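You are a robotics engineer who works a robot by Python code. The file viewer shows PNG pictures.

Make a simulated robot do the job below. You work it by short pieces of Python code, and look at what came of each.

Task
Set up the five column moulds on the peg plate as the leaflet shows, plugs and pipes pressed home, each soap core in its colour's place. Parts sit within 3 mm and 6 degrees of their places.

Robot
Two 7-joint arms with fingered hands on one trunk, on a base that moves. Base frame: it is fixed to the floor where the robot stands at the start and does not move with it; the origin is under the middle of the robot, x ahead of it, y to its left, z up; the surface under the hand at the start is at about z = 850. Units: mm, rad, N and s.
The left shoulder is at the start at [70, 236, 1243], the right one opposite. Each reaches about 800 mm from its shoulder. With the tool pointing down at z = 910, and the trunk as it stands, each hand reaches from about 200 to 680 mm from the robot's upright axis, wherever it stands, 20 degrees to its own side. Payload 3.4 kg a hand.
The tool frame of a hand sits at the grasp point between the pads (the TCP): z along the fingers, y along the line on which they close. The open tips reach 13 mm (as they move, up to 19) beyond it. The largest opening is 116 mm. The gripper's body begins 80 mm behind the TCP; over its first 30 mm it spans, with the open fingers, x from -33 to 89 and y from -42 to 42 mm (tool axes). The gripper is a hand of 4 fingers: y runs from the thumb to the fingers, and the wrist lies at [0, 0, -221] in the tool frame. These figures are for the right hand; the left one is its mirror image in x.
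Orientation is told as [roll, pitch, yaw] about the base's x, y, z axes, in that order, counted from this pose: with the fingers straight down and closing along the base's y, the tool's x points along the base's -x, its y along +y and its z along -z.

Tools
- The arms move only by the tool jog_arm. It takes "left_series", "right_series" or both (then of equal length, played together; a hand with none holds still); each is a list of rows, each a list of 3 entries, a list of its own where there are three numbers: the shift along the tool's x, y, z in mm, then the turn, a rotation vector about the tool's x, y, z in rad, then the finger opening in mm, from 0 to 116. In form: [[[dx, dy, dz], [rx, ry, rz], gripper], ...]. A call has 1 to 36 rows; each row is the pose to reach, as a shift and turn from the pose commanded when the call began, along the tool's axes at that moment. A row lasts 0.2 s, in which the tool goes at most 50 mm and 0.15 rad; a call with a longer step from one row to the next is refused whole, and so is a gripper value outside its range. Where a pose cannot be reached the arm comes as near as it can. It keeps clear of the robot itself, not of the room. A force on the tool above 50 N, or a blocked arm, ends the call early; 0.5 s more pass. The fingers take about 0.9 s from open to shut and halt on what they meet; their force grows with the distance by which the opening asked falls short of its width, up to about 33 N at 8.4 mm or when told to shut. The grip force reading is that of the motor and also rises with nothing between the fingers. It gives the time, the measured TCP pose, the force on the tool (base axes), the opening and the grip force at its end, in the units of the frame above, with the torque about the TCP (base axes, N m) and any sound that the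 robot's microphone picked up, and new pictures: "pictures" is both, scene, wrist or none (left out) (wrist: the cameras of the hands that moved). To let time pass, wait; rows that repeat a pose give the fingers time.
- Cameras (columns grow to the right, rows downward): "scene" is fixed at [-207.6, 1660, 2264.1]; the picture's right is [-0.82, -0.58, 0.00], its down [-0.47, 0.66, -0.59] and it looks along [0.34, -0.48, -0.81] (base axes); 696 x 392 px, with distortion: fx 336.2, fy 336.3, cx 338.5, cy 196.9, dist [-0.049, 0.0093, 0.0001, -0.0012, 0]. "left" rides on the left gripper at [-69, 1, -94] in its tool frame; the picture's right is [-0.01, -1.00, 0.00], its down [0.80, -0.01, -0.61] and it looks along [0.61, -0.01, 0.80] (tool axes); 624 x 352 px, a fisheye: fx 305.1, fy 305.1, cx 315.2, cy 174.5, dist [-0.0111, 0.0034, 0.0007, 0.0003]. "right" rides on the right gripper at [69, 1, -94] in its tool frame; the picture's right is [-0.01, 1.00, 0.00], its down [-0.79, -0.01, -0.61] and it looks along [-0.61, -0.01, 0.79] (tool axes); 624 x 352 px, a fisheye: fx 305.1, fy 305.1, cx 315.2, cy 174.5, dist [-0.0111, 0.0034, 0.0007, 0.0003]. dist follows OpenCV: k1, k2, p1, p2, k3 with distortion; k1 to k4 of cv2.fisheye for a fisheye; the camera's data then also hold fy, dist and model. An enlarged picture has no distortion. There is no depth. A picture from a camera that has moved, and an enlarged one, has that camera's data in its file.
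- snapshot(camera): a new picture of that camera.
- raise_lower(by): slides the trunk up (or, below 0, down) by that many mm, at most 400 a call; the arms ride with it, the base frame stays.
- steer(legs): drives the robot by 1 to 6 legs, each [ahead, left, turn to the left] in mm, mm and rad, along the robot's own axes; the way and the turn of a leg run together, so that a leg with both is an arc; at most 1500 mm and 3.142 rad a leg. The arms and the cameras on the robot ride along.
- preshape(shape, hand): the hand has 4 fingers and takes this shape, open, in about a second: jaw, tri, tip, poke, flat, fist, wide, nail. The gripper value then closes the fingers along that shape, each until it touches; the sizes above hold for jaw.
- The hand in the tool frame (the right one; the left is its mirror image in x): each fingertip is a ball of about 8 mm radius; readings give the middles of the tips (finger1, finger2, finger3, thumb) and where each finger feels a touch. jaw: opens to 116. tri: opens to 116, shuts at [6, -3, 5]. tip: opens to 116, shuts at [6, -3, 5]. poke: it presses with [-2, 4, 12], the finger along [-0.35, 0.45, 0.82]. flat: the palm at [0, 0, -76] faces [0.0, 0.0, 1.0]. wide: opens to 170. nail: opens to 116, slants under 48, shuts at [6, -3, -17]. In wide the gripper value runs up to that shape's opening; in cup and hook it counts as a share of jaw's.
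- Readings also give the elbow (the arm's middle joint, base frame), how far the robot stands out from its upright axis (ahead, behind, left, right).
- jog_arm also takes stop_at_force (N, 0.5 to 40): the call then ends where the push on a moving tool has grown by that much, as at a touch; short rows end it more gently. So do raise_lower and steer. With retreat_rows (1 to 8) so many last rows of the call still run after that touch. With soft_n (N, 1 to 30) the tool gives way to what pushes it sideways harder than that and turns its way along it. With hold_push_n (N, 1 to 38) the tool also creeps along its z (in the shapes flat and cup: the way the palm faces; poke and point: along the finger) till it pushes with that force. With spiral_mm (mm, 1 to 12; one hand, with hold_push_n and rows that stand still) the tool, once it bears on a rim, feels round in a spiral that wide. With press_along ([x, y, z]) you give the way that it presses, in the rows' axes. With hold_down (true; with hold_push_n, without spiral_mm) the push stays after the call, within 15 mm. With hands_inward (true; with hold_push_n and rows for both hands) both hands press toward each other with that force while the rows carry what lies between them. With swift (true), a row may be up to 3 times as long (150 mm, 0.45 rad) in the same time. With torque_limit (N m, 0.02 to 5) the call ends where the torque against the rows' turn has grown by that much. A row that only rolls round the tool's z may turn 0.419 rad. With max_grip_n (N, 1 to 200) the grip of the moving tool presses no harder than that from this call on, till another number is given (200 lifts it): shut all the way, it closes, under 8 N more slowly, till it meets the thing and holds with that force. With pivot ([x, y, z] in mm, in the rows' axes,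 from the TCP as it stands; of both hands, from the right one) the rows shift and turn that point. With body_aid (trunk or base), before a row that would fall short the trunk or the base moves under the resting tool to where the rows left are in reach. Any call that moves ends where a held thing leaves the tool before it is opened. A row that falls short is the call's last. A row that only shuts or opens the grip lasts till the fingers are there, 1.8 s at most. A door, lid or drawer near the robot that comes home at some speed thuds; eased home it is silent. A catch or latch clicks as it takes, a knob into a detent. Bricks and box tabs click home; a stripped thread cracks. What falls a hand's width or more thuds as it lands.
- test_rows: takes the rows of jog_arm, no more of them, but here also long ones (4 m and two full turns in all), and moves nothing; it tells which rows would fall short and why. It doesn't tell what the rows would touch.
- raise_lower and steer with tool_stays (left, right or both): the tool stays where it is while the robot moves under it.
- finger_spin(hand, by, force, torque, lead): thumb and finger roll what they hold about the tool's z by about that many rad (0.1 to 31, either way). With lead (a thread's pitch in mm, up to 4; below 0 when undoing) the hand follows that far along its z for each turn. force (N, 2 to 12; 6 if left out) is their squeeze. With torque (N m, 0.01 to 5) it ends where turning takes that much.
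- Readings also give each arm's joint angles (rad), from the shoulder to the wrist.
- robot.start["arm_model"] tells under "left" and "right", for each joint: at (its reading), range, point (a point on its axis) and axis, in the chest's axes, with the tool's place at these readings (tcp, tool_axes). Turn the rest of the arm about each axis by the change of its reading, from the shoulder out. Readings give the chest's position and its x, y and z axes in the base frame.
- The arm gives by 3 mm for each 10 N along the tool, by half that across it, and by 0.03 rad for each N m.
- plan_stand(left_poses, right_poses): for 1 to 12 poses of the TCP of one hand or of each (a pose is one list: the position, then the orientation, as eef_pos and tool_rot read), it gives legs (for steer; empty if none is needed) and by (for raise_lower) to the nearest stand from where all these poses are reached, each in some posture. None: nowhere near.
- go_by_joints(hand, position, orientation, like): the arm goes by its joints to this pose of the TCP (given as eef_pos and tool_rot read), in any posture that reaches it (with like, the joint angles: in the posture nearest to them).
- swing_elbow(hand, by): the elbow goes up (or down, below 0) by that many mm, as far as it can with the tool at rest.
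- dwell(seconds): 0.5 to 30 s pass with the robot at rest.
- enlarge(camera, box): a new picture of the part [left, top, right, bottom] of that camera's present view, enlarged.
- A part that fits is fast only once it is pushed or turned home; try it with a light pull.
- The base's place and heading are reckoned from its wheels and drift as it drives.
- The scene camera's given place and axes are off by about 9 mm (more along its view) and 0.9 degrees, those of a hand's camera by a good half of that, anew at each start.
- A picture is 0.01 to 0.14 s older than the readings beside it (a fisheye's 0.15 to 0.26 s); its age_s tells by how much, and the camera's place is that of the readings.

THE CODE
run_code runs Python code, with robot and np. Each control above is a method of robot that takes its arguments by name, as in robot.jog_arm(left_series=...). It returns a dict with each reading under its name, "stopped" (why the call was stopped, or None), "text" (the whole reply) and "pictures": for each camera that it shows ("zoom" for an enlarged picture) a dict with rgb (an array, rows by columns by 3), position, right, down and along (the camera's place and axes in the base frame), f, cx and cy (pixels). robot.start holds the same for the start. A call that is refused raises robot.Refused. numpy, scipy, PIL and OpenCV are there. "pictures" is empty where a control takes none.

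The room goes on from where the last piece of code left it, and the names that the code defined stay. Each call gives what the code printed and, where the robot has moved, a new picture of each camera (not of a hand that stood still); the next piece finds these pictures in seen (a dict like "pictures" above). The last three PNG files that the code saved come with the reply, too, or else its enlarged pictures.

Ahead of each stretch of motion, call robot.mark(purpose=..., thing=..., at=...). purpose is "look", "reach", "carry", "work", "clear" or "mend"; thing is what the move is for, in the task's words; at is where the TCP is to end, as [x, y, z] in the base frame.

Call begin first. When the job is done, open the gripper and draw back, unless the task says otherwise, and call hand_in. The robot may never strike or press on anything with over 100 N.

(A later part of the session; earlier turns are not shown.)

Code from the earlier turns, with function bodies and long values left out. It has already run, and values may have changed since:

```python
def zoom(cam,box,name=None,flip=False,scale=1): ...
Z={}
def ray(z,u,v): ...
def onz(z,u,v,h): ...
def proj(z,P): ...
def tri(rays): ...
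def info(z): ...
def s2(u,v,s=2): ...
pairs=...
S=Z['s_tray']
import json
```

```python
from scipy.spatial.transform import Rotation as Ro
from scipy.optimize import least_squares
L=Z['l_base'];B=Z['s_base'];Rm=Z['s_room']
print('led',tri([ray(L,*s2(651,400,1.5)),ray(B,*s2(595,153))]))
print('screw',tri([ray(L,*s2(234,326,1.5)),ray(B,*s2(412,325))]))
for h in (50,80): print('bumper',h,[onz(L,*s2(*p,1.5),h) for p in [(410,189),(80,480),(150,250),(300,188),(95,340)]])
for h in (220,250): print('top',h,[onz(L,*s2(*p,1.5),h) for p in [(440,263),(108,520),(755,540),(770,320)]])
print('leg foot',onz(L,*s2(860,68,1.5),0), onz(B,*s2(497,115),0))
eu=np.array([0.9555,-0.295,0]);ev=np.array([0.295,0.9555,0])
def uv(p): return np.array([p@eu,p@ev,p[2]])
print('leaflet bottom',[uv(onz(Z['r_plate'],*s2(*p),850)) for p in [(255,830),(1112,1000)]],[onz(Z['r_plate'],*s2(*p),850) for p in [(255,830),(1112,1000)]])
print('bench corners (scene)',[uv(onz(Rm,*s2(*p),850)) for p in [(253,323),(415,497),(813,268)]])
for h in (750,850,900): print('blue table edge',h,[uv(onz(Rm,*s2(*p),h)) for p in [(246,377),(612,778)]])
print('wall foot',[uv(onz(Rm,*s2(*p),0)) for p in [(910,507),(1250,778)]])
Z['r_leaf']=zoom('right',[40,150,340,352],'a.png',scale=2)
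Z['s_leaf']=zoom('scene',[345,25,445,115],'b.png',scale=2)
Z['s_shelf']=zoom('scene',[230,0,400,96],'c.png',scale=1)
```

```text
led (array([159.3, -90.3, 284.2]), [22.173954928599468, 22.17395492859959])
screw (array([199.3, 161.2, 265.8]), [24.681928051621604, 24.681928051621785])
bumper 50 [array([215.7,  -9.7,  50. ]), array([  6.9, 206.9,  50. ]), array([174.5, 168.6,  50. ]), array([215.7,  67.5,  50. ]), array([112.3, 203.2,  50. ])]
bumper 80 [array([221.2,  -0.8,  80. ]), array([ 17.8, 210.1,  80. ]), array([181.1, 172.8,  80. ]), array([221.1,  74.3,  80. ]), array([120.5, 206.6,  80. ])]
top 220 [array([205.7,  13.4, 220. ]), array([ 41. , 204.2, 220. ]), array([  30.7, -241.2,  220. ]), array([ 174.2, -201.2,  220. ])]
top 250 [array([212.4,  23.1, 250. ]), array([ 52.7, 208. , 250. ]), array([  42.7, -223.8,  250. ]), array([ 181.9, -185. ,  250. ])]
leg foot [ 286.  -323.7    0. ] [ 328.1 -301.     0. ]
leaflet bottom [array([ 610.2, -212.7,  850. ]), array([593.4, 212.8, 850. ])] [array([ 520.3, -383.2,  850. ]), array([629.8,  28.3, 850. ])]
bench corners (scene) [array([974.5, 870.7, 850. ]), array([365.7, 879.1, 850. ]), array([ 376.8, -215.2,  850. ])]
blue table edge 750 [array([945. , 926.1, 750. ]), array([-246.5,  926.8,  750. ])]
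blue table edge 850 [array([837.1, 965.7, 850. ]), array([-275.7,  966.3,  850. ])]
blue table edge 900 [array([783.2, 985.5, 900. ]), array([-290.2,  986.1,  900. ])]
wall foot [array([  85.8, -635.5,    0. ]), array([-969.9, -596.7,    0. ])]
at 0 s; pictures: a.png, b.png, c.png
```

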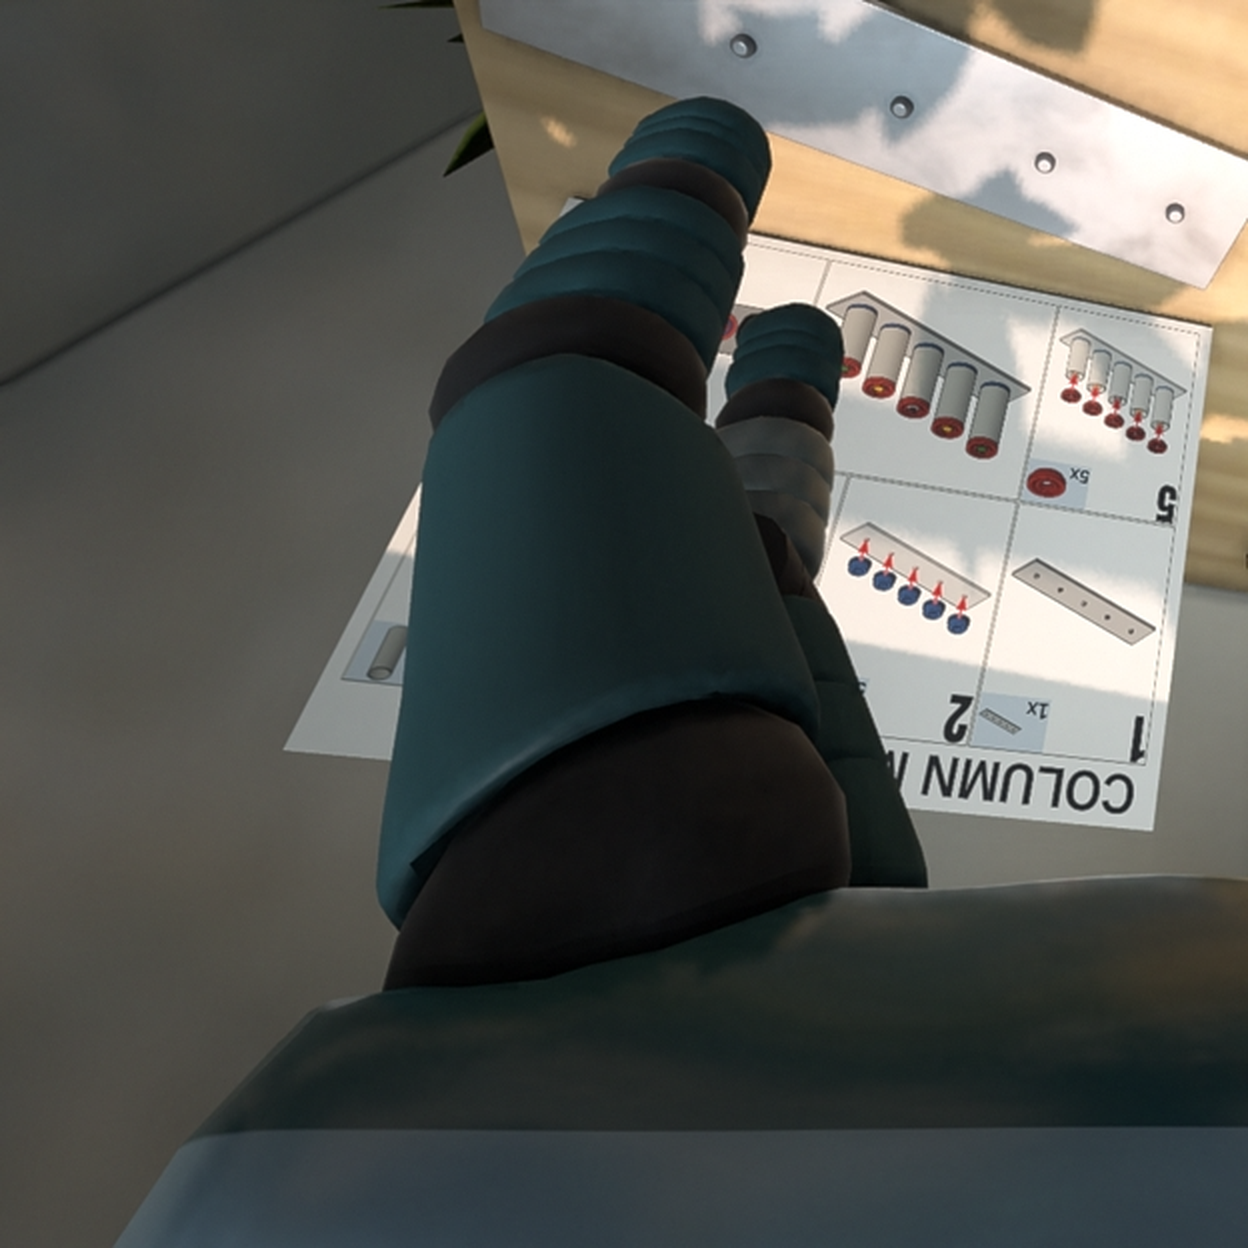

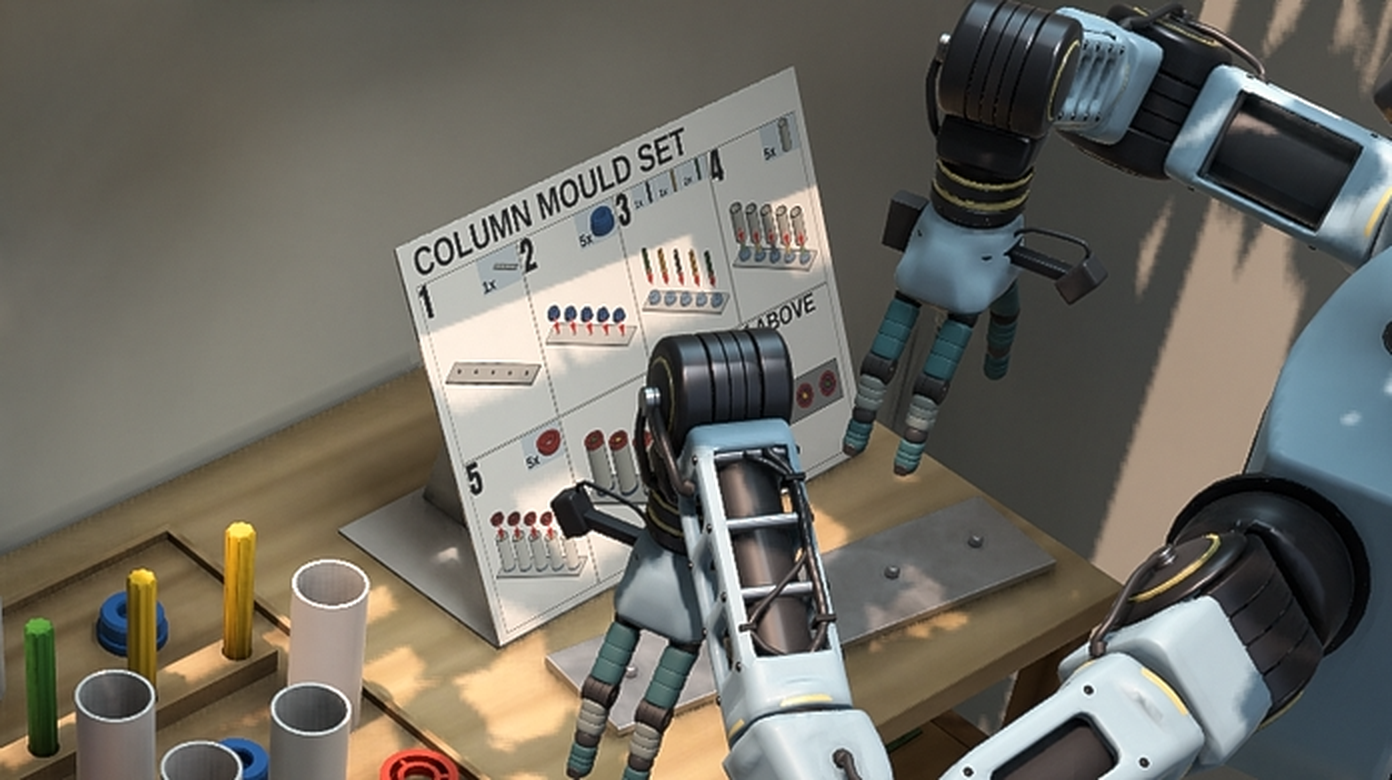

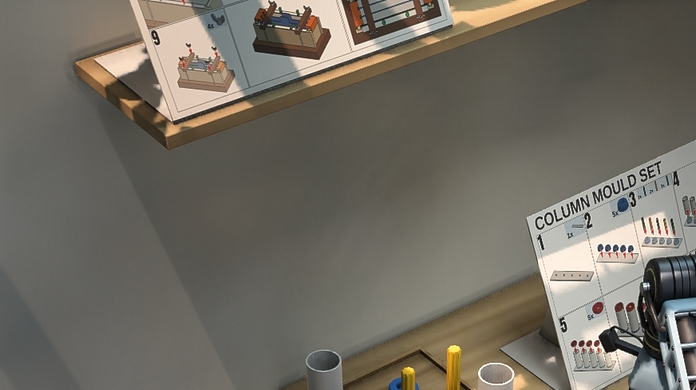

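```python
def onplane(z,u,v,n,c):
    o,d=ray(z,u,v); return o+d*(c-o@n)/(d@n)
print('shelf back corner',uv(onplane(Z['s_shelf'],75,62,eu,985)))
hs=onplane(Z['s_shelf'],75,62,eu,985)[2]
print('shelf front',uv(onz(Z['s_shelf'],167,135,hs)))
print('leaflet top',[ (uv(t[0]),t[1]) for t in [tri([ray(Z['r_leaf'],*s2(1152,829)),ray(Z['s_leaf'],*s2(396,248))]),tri([ray(Z['r_leaf'],*s2(284,749)),ray(Z['s_leaf'],*s2(794,67))])]])
AM=robot.start['arm_model']
def fk(h,q,full=False):
    m=AM[h];R=np.eye(3);t=np.zeros(3);pts=[];axs=[]
    for i in range(7):
        a=np.array(m['axis'][i]);a=a/np.linalg.norm(a);p=np.array(m['point'][i])
        pts.append(R@p+t);axs.append(R@a)
        Ri=Ro.from_rotvec(a*(q[i]-m['at'][i])).as_matrix()
        t=R@(p-Ri@p)+t;R=R@Ri
    P=R@np.array(m['tcp'])+t;T=R@np.array(m['tool_axes']).T
    return (P,T,np.array(pts),np.array(axs)) if full else (P,T)
print(fk('left',AM['left']['at']))
pts=np.array(AM['left']['point']);print(np.linalg.norm(np.diff(pts,axis=0),axis=1))
for q4 in (0.035,0.2,0.4,0.6,1,1.5,2,2.5):
    q=np.array(AM['left']['at']);q[3]=q4
    P,T,pp,_=fk('left',q,True);print(q4,np.linalg.norm(pp[5]-pp[1]))
parts={}
for k,p,h in [('b1',(532,648),875),('b2',(467,414),875),('b3',(416,277),875),('b4',(739,80),875),('b5',(880,278),875),
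 ('r1',(1123,302),868),('r2',(670,548),868),('r3',(468,560),868),('r4',(612,408),868),('r5',(276,330),868),
 ('p1',(1005,45),975),('p2',(978,212),975),('p3',(832,291),975),('p4',(717,194),975),('p5',(511,5),975),
 ('g1',(346,402),875),('k',(486,333),875),('g2',(621,266),875),('y2',(881,136),875)]:
    parts[k]=onz(S,*s2(*p),h)
parts['y1']=(parts['g2']+parts['y2'])/2
for k in parts: print(k,uv(parts[k]))
print('check',uv(onz(Z['r_tray'],*s2(299,433),868)),uv(onz(Z['r_tray'],*s2(903,556),875)),uv(onz(Z['r_tray'],*s2(259,697),975)))
```

```text
shelf back corner [ 985.   834.2 1445.7]
shelf front [ 755.3  833.3 1445.7]
leaflet top [(array([ 781.8,  226.4, 1106. ]), [3.5100484615549323, 3.5100484615550895]), (array([ 822. , -235.6, 1090.3]), [9.186508153317584, 9.18650815331742])]
(array([ 352.8,  328.1, -124.5]), array([[-1., -0.,  0.],
       [-0.,  1.,  0.],
       [-0.,  0., -1.]]))
[ 66.9  82.1 193.6 101.2 206.4  55. ]
0.035 577.9869306964977
0.2 579.9161429704227
0.4 576.9805898926506
0.6 568.2955604416777
1 534.0842450705965
1.5 461.73394266094255
2 360.87367872789025
2.5 238.02159291943494
b1 [505.7 813.3 875. ]
b2 [672.6 740.5 875. ]
b3 [783.4 700.  875. ]
b4 [814.2 452.2 875. ]
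b5 [624.6 494.5 875. ]
r1 [532.4 394.  868. ]
r2 [527.9 709.9 868. ]
r3 [585.4 799.6 868. ]
r4 [635.3 671.2 868. ]
r5 [800.9 782.3 868. ]
p1 [641.6 395.2 975. ]
p2 [540.3 495.3 975. ]
p3 [537.2 594.6 975. ]
p4 [636.  595.8 975. ]
p5 [836.3 590.4 975. ]
g1 [720.6 787.3 875. ]
k [720.7 695.3 875. ]
g2 [721.1 603.5 875. ]
y2 [722.7 417.7 875. ]
y1 [721.9 510.6 875. ]
check [498.2 377.8 868. ] [470.9 801.8 875. ] [608.9 378.5 975. ]
at 0 s; pictures: none, as the robot has not moved
```

```python
class Arm:
    def __init__(s,h):
        m=AM[h];s.a=np.array(m['axis'],float);s.a/=np.linalg.norm(s.a,axis=1)[:,None];s.p=np.array(m['point'],float);s.q0=np.array(m['at']);s.rng=np.array(m['range'])
        s.tcp=np.array(m['tcp'],float);T=np.array(m['tool_axes']).T;U,_,V=np.linalg.svd(T);s.T=U@V
        s.K=[np.array([[0,-a[2],a[1]],[a[2],0,-a[0]],[-a[1],a[0],0]]) for a in s.a];s.K2=[k@k for k in s.K]
    def fk(s,q):
        R=np.eye(3);t=np.zeros(3);pts=np.zeros((7,3));axs=np.zeros((7,3))
        for i in range(7):
            pts[i]=R@s.p[i]+t;axs[i]=R@s.a[i];d=q[i]-s.q0[i]
            Ri=np.eye(3)+np.sin(d)*s.K[i]+(1-np.cos(d))*s.K2[i]
            t=R@(s.p[i]-Ri@s.p[i])+t;R=R@Ri
        return R@s.tcp+t,R@s.T,pts,axs
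    def ik(s,P,T,q,ez=None,it=60,marg=0.03,free_yaw=False):
        q=np.array(q,float)
        for k in range(it):
            p,R,pts,axs=s.fk(q)
            er=Ro.from_matrix(T@R.T).as_rotvec()
            J=np.vstack([np.cross(axs,p-pts).T,300*axs.T])
            if free_yaw: er=np.cross(R[:,2],T[:,2]);J[5]=0;er[2]=0
            e=np.r_[P-p,300*er]
            if ez is not None:
                w=0.3 if k<it*0.6 else 0.0
                Je=np.cross(axs,pts[3]-pts)[:,2]*(np.arange(7)<3)
                J=np.vstack([J,w*Je]);e=np.r_[e,w*(ez-pts[3,2])]
            for _ in range(2):
                dq=J.T@np.linalg.solve(J@J.T+25*np.eye(len(e)),e)
                bad=((q<=s.rng[:,0]+marg)&(dq<0))|((q>=s.rng[:,1]-marg)&(dq>0))
                if not bad.any():break
                J=J*~bad
            dq*=min(1,0.3/max(abs(dq).max(),1e-9));q=np.clip(q+dq,s.rng[:,0]+marg,s.rng[:,1]-marg)
            if abs(dq).max()<1e-4 and (ez is None or k>it*0.6):break
        p,R,pts,axs=s.fk(q)
        return q,np.linalg.norm(e[:6]),pts[3]
LA=Arm('left');RA=Arm('right')
T0=np.diag([-1.,1,-1])
def Rz(a): return Ro.from_euler('z',a).as_matrix()
import time;t0=time.time()
for z in (865,1000,1110):
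    print('z',z)
    for az in (-45,-30,-15,0,30,60,90,105,120,135,150):
        row=''
        for d in (200,250,300,400,500,550):
            P=np.array([67+d*np.cos(np.radians(az)),234+d*np.sin(np.radians(az)),z-1240])
            q,e,el=LA.ik(P,T0,LA.q0,ez=0,free_yaw=True,it=50)
            row+=(' %5d/%4.1f'%(el[2]+1240,q[5]) if e<1 else '     --    ')
        print('%4d'%az,row)
print(time.time()-t0)
```

```text
z 865
 -45   1240/-1.1  1240/-1.1  1240/-1.1  1240/-1.0  1240/-1.0     --    
 -30   1240/-1.1  1240/-1.1  1240/-1.1  1240/-1.0  1240/-1.0  1205/-1.1
 -15   1240/-1.1  1240/-1.1  1240/-1.1  1240/-1.0  1240/-1.0  1206/-1.1
   0   1240/-1.1  1240/-1.1  1240/-1.1  1240/-1.0  1240/-1.0  1206/-1.1
  30   1179/-1.3  1202/-1.2  1222/-1.1  1240/-1.0  1240/-1.0  1207/-1.1
  60   1119/-1.5  1133/-1.5  1149/-1.4  1182/-1.3  1239/-1.0     --    
  90   1106/-1.6  1110/-1.5  1116/-1.5  1134/-1.4  1164/-1.3     --    
 105   1109/-1.6  1110/-1.5  1112/-1.5  1123/-1.5  1145/-1.4  1165/-1.3
 120      --      1115/-1.5  1114/-1.5  1118/-1.5  1133/-1.5     --    
 135      --         --         --      1119/-1.5  1125/-1.5     --    
 150      --         --         --      1038/-1.8  1124/-1.5  1122/-1.5
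z 1000
 -45      --      1240/-1.5  1240/-1.5  1240/-1.5  1240/-1.5  1240/-1.5
 -30      --      1240/-1.5  1240/-1.5  1240/-1.5  1240/-1.5  1240/-1.5
 -15      --      1240/-1.5  1240/-1.5  1240/-1.5  1240/-1.5  1240/-1.5
   0      --      1240/-1.5  1240/-1.5  1240/-1.5  1240/-1.5  1240/-1.5
  30      --      1200/-1.6  1216/-1.6  1239/-1.5  1240/-1.5  1240/-1.5
  60      --      1148/-1.8  1160/-1.8  1187/-1.7  1222/-1.6  1247/-1.5
  90      --      1124/-1.9  1129/-1.9  1146/-1.9  1173/-1.8  1197/-1.7
 105      --      1121/-1.9  1124/-1.9  1134/-1.9  1156/-1.8  1177/-1.8
 120      --      1126/-1.9  1125/-1.9  1128/-1.9  1143/-1.9  1161/-1.8
 135      --         --      1115/-2.0  1128/-1.9  1136/-1.9  1147/-1.9
 150      --         --         --      1135/-1.9  1134/-1.9  1147/-1.9
z 1110
 -45      --      1240/-1.9  1240/-1.9  1240/-1.9  1240/-1.9  1296/-1.7
 -30      --      1240/-1.9  1240/-1.9  1240/-1.9  1240/-1.9  1239/-1.9
 -15      --      1240/-1.9  1240/-1.9  1240/-1.9  1240/-1.9  1239/-1.9
   0      --      1240/-1.9  1240/-1.9  1240/-1.9  1240/-1.9  1240/-1.9
  30      --      1225/-1.9  1236/-1.9  1240/-1.9  1240/-1.9  1240/-1.9
  60      --         --         --         --      1240/-1.9  1265/-1.8
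  90      --         --         --         --         --         --    
 105      --         --         --         --         --         --    
 120      --         --         --         --         --         --    
 135      --         --         --         --         --         --    
 150      --         --         --         --         --         --    
10.165895223617554
at 0 s; pictures: none, as the robot has not moved
```

```python
def W(u,v,z): return u*eu+v*ev+np.array([0,0,z])
AB=np.arctan2(eu[1],eu[0])
def Tb(psi_deg): return Rz(AB+np.radians(psi_deg))@T0
def chest(u,v,hd,z=1242):
    return W(u,v,z)+Rz(AB+np.radians(hd))@np.array([4,2,0]),Rz(AB+np.radians(hd))
est={k:uv(parts[k])[:2]-[33,15] for k in parts}
pegs0=[np.array(p) for p in [(527.5,2.8),(491.4,-74.2),(455.1,-151.8),(419.2,-229.3),(382.7,-305.9)]]
pegs_uv=[uv(np.r_[p,0])[:2] for p in pegs0]
def chk(st,name,p,z,psi,tz=1242,q0=None):
    c,R=chest(*st,tz)
    q0=np.array([1.0,1.2,-0.5,1.5,1.5,-1.3,0]) if q0 is None else q0
    q,e,el=LA.ik(R.T@(W(p[0],p[1],z)-c),R.T@Tb(psi),q0,ez=-30,it=80)
    print(name,z,psi,'err %.1f'%e,np.round(q,2).tolist(),'elbow',uv(R@el+c))
A=(70,361,-50);Bs=(70,191,-50)
for n,psi in (('b1',-70),('b2',-180),('b3',0)):
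    for z in (868,1040): chk(A,n,est[n],z,psi)
for i in (0,1,2):
    for z in (875,1040): chk(A,'P%d'%(i+1),pegs_uv[i],z,-98)
for n,psi in (('b4',-70),('b5',-130)):
    for z in (868,1040): chk(Bs,n,est[n],z,psi)
for i in (3,4):
    for z in (875,1040): chk(Bs,'P%d'%(i+1),pegs_uv[i],z,-98)
# right hand parking
for pitch in (25,32):
  for tcp in ((280,75,990),(270,60,1000),(270,30,1000)):
    c,R=chest(*A)
    Tr=Rz(AB)@Ro.from_euler('y',-np.radians(pitch)).as_matrix()@T0
    q,e,el=RA.ik(R.T@(W(*tcp)-c),R.T@Tr,RA.q0,ez=-30,it=80)
    print(pitch,tcp,'err %.1f'%e,np.round(q,2).tolist(),uv(R@el+c),'cam',uv(W(*tcp)+Tr@np.array([69,1,-94])))
```

```text
b1 868 -70 err 0.0 [-1.12, 0.13, 1.35, 1.76, 1.1, -1.51, 0.04] elbow [ 192.7  681.7 1120.1]
b1 1040 -70 err 11.7 [-1.12, 0.2, 1.8, 1.92, 1.23, -1.98, 0.07] elbow [ 206.2  694.5 1134.2]
b2 868 -180 err 0.0 [-1.12, 0.71, 1.11, 1.51, 1.24, -1.41, -1.52] elbow [ 340.8  713.  1148. ]
b2 1040 -180 err 0.0 [-1.12, 0.75, 1.6, 1.65, 1.25, -1.93, -1.51] elbow [ 350.8  716.7 1164.5]
b3 868 0 err 0.0 [-1.12, 1.23, 0.81, 1.04, 1.61, -1.21, 1.62] elbow [ 464.4  671.2 1194.2]
b3 1040 0 err 0.0 [-1.12, 1.16, 1.45, 1.21, 1.3, -1.79, 1.66] elbow [ 451.   683.  1203.9]
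P1 875 -98 err 0.0 [1.46, 0.87, -1.9, 1.86, 1.38, -1.2, 1.77] elbow [ 568.9  432.6 1212. ]
P1 1040 -98 err 0.0 [1.35, 0.94, -1.26, 1.98, 1.51, -1.74, 1.75] elbow [ 570.1  451.6 1212. ]
P2 875 -98 err 0.0 [1.48, 0.56, -1.91, 1.54, 1.51, -1.19, 1.73] elbow [ 547.9  350.5 1212. ]
P2 1040 -98 err 0.0 [1.41, 0.63, -1.31, 1.67, 1.46, -1.75, 1.74] elbow [ 554.8  368.2 1212. ]
P3 875 -98 err 0.0 [1.5, 0.21, -1.98, 1.08, 1.71, -1.17, 1.59] elbow [ 495.6  270.9 1212. ]
P3 1040 -98 err 0.0 [1.42, 0.3, -1.28, 1.24, 1.36, -1.75, 1.63] elbow [ 510.8  288.4 1212. ]
b4 868 -70 err 0.0 [-1.02, 1.44, 0.56, 1.04, 1.76, -1.14, 0.56] elbow [ 503.7  467.2 1212. ]
b4 1040 -70 err 0.0 [-1.0, 1.31, 1.26, 1.21, 1.35, -1.75, 0.61] elbow [ 484.6  487.2 1212. ]
b5 868 -130 err 0.0 [-1.12, 0.54, 1.07, 1.9, 1.12, -1.47, -0.41] elbow [ 296.3  541.  1133.5]
b5 1040 -130 err 0.0 [-1.12, 0.61, 1.56, 2.04, 1.34, -1.96, -0.36] elbow [ 315.3  547.6 1152. ]
P4 875 -98 err 0.0 [1.48, 0.54, -1.91, 1.59, 1.48, -1.19, 1.81] elbow [ 545.8  175.8 1212. ]
P4 1040 -98 err 0.0 [1.41, 0.61, -1.32, 1.72, 1.47, -1.74, 1.81] elbow [ 553.   193.2 1212. ]
P5 875 -98 err 0.0 [1.5, 0.21, -1.96, 1.15, 1.68, -1.17, 1.67] elbow [ 494.8  100.  1212. ]
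P5 1040 -98 err 0.0 [1.43, 0.29, -1.3, 1.3, 1.38, -1.75, 1.7] elbow [ 509.4  116.7 1212. ]
25 (280, 75, 990) err 0.0 [1.45, 0.74, -1.66, 2.38, 1.06, -1.22, -0.72] [ -48.6 -117.8 1212. ] cam [ 177.7   76.  1046. ]
25 (270, 60, 1000) err 0.0 [1.43, 0.82, -1.61, 2.41, 1.1, -1.23, -0.8] [ -70.5 -118.3 1212. ] cam [ 167.7   61.  1056. ]
25 (270, 30, 1000) err 0.0 [1.42, 0.89, -1.58, 2.36, 1.15, -1.19, -0.92] [ -90.2 -117.2 1212. ] cam [ 167.7   31.  1056. ]
32 (280, 75, 990) err 0.0 [1.45, 0.82, -1.73, 2.46, 0.89, -1.1, -0.66] [ -70.5 -118.3 1212. ] cam [ 171.7   76.  1033.2]
32 (270, 60, 1000) err 0.0 [1.43, 0.9, -1.67, 2.48, 0.95, -1.1, -0.75] [ -94.5 -116.7 1212. ] cam [ 161.7   61.  1043.2]
32 (270, 30, 1000) err 0.0 [1.41, 0.98, -1.64, 2.43, 1.02, -1.06, -0.88] [-115.  -113.7 1212. ] cam [ 161.7   31.  1043.2]
at 0 s; pictures: none, as the robot has not moved
```

```python
ST=dict(robot.start)
def upd(r):
    global ST
    ST={**ST,**{k:v for k,v in r.items() if k!='pictures'}}
    return r
def leg_to(u,v,hd):
    x,y,th=ST['robot x, y, heading'];P=W(u,v,0);d=Rz(-th)@(P-np.array([x,y,0]));a=AB+np.radians(hd)-th
    V=np.eye(2) if abs(a)<1e-6 else np.array([[np.sin(a),-(1-np.cos(a))],[1-np.cos(a),np.sin(a)]])/a
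    s=np.linalg.solve(V,d[:2]);return [float(s[0]),float(s[1]),float(a)]
lg=leg_to(*A);print(lg)
end=W(70,361,0)+Rz(AB+np.radians(-50))@np.array(ST['left_eef_pos'])
robot.mark(purpose='reach',thing='blue plug',at=end.tolist())
r=upd(robot.steer(legs=[lg]));print(r['text'])
```

```text
[-36.9325029000154, 388.2999424249892, -1.1741193342286744]
clock: 3.7
left_eef_pos: [616.7, 137.2, 1116.6]
left_tool_rot: [-0.002, 0.002, -1.146]
left_wrist_force: [0.5, 0.2, 1.2]
left_moment: [0.02, -0.01, 0.01]
left_grip_width: 116.2
left_finger_force: 0.0
left_shape: jaw
left_fingertips: [[-19.0, 65.3, 5.2], [18.9, 65.2, 5.5], [19.2, -65.9, 4.6], [-19.5, -66.0, 5.3]]
left_joint angles: [0.738, 1.337, -0.335, 2.196, 1.676, -2.009, 2.342]
left_elbow: [683.1, 406.4, 1207.9]
right_eef_pos: [321.5, 12.9, 1170.1]
right_tool_rot: [-0.002, 0.001, -1.147]
right_wrist_force: [-0.2, 0.5, 0.4]
right_moment: [0.05, 0.0, -0.04]
right_grip_width: 115.9
right_finger_force: 0.1
right_shape: jaw
right_fingertips: [[18.6, 65.9, 4.5], [-18.9, 65.8, 4.6], [-19.2, -66.3, 5.3], [18.9, -66.4, 5.1]]
right_joint angles: [1.583, 0.204, -1.114, 1.833, 1.71, -2.012, 0.094]
right_elbow: [66.2, -94.0, 1261.6]
trunk travel left (down, up): [-750.0, 190.0]
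robot x, y, heading: [169.2, 327.7, -1.146]
stands out: [453.0, 263.0, 575.0, 325.0]
chest position: [172.3, 325.3, 1243.3]
chest axes: [[0.412, -0.9112, -0.0023], [0.9112, 0.412, -0.0017], [0.0025, -0.0014, 1.0]]
cut short: leg 1
at 4 s; pictures: scene, right, left
```

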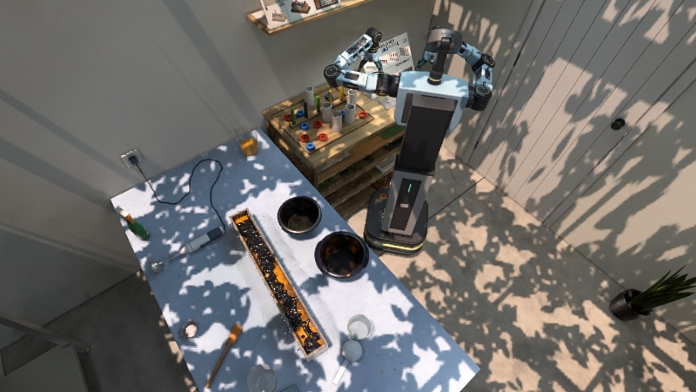

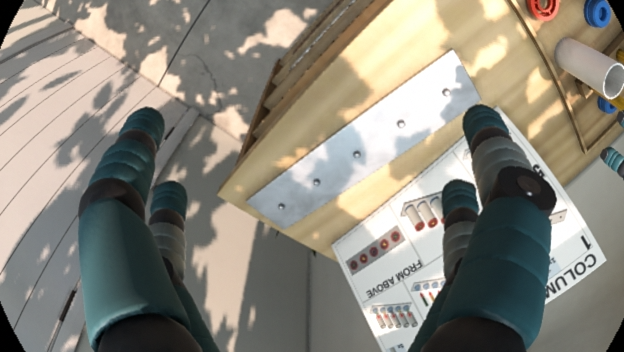

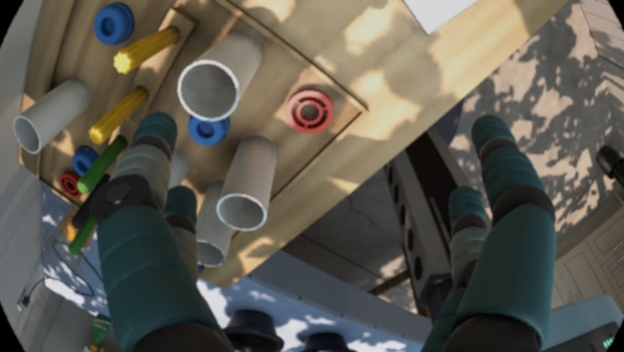

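```python
print(r['stopped'],{k:v for k,v in r.items() if k not in robot.start})
Z['s_base2']=zoom('scene',[340,180,450,265],'a.png',scale=2)
Z['r_top']=zoom('right',[335,215,415,295],'b.png',True,1.5)
Z['l_base2']=zoom('left',[350,70,520,240],'c.png',scale=1.5)
```

```text
None {'cut short': 'leg 1'}
at 4 s; pictures: a.png, b.png, c.png
```

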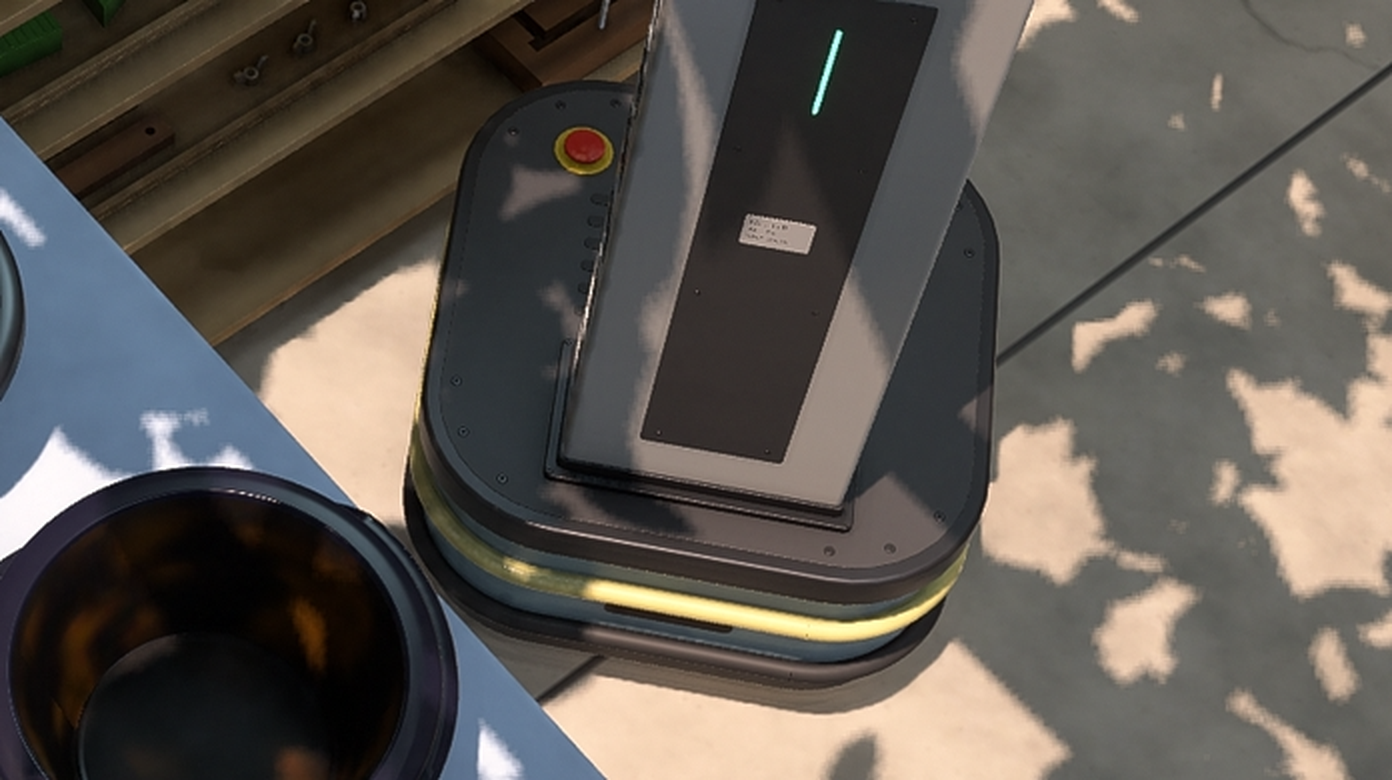

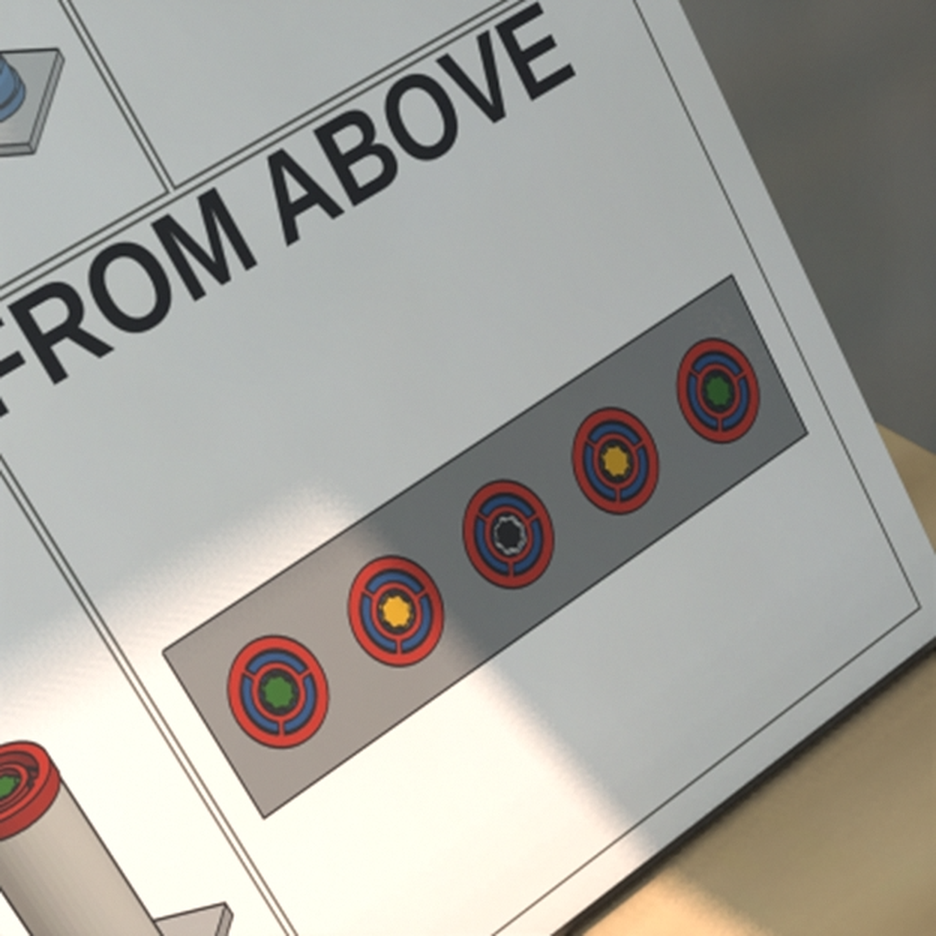

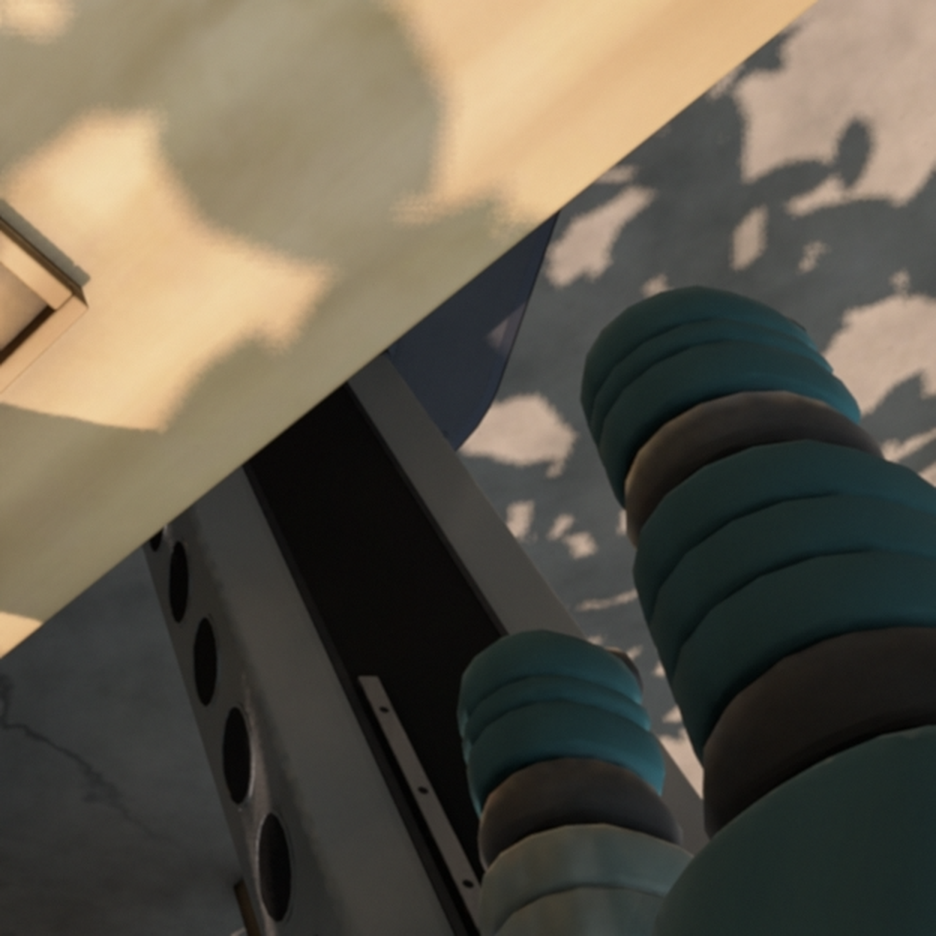

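```python
print('base corner u (scene)',[uv(onz(Z['s_base2'],*s2(*p),265)) for p in [(480,130),(520,95),(560,80)]],'leg foot',uv(np.array([328.1,-301,0])))
Z['l1_r1']=zoom('left',[275,75,345,145],'a.png',scale=1.5)
Z['l1_p1']=zoom('left',[155,20,285,150],'b.png',scale=1.5)
Z['l1_y2']=zoom('left',[85,0,205,100],'c.png',scale=1.5)
for k in ('l1_r1','l1_p1','l1_y2'):print(info(Z[k]))
```

```text
base corner u (scene) [array([337.3, 427.9, 265. ]), array([344.4, 378.5, 265. ]), array([336. , 342.1, 265. ])] leg foot [ 402.3 -190.8    0. ]
({'position': [648.9, 74.3, 1212.1], 'right': [-0.9073, -0.4203, 0.0007], 'down': [-0.3332, 0.7205, 0.6082], 'along': [-0.2562, 0.5515, -0.7938], 'f': 2327.8, 'cx': 353.4, 'cy': 821.4, 'age_s': 0.2}, (624, 624, 3))
({'position': [648.9, 74.3, 1212.1], 'right': [-0.9073, -0.4203, 0.0007], 'down': [-0.3332, 0.7205, 0.6082], 'along': [-0.2562, 0.5515, -0.7938], 'f': 1138.3, 'cx': 737.2, 'cy': 713.6, 'age_s': 0.2}, (624, 624, 3))
({'position': [648.9, 74.3, 1212.1], 'right': [-0.9073, -0.4203, 0.0007], 'down': [-0.3332, 0.7205, 0.6082], 'along': [-0.2562, 0.5515, -0.7938], 'f': 849.6, 'cx': 952.5, 'cy': 784.0, 'age_s': 0.2}, (624, 624, 3))
at 4 s; pictures: a.png, b.png, c.png
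```

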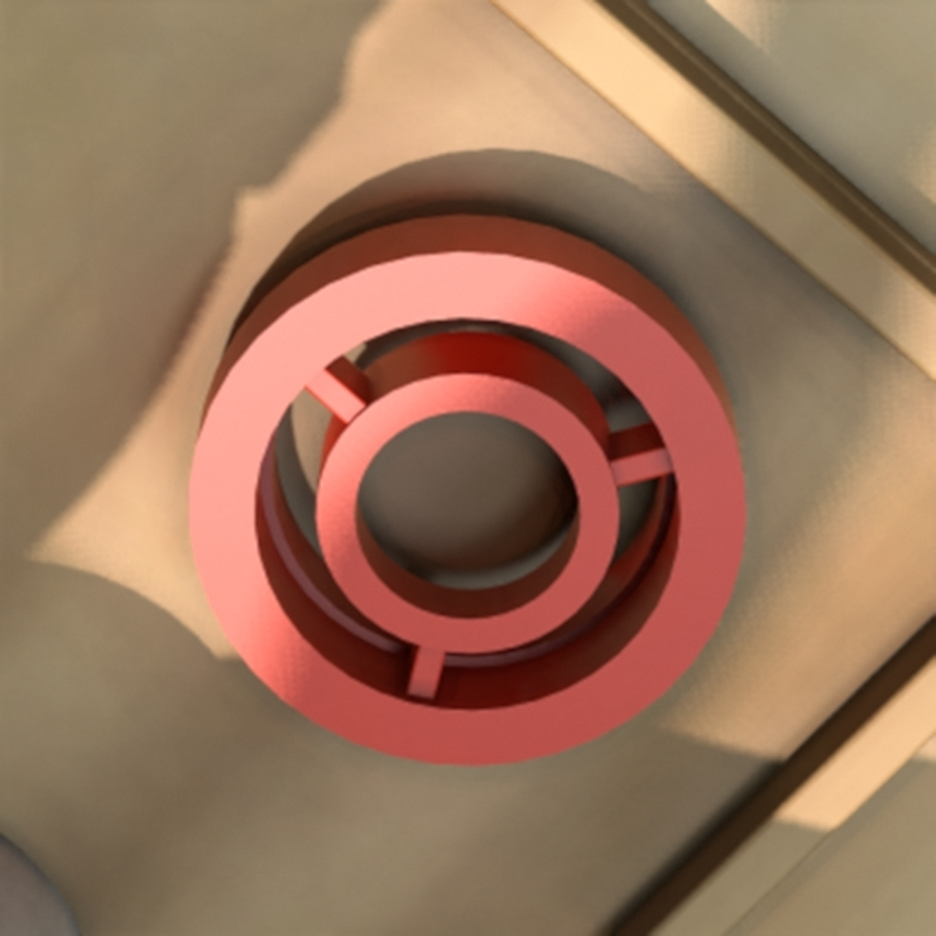

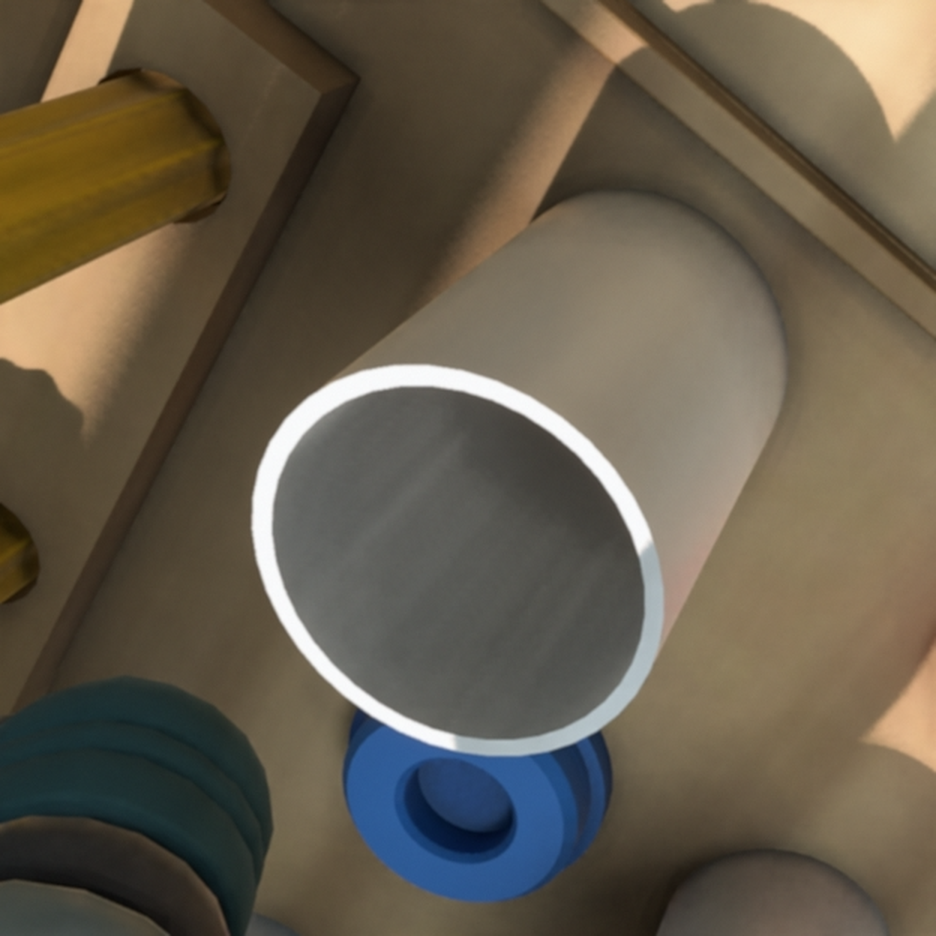

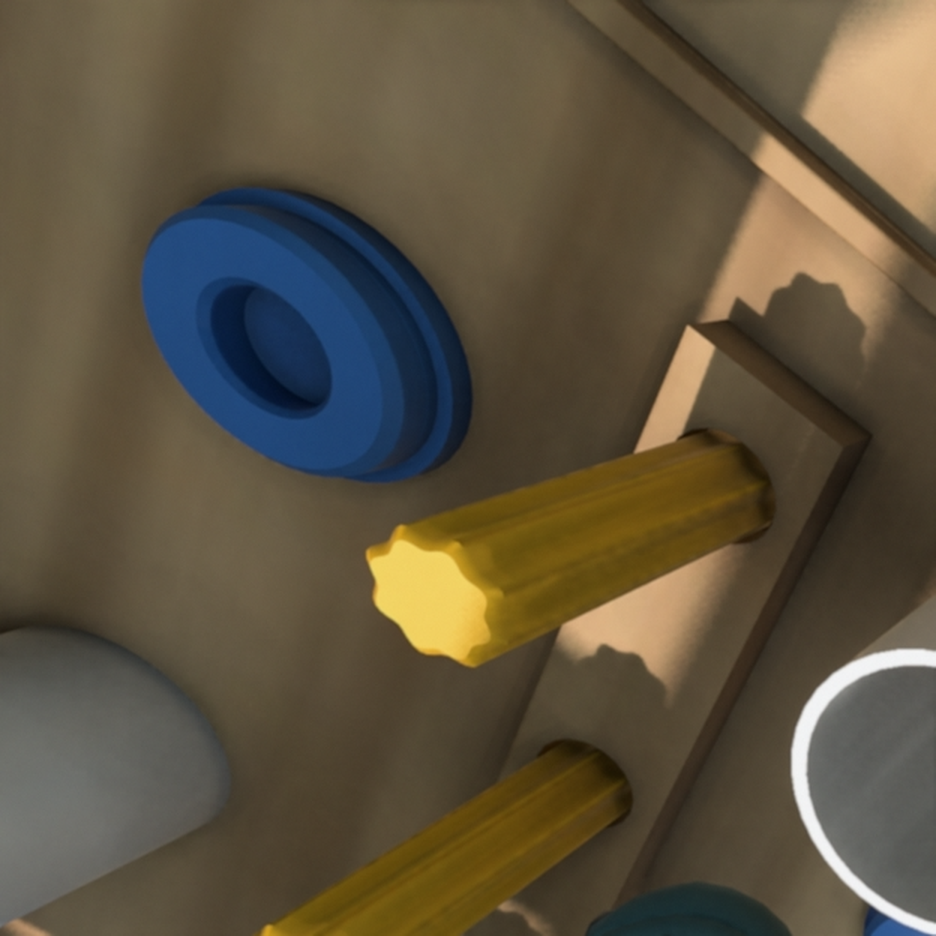

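```python
Z['r_top2']=zoom('right',[348,225,404,275],'a.png',True,2)
Z['r1_plate']=zoom('right',[245,45,485,235],'b.png',scale=2)
Z['l1_tray']=zoom('left',[10,0,370,290],'c.png',scale=2)
```

```text
at 4 s; pictures: a.png, b.png, c.png
```

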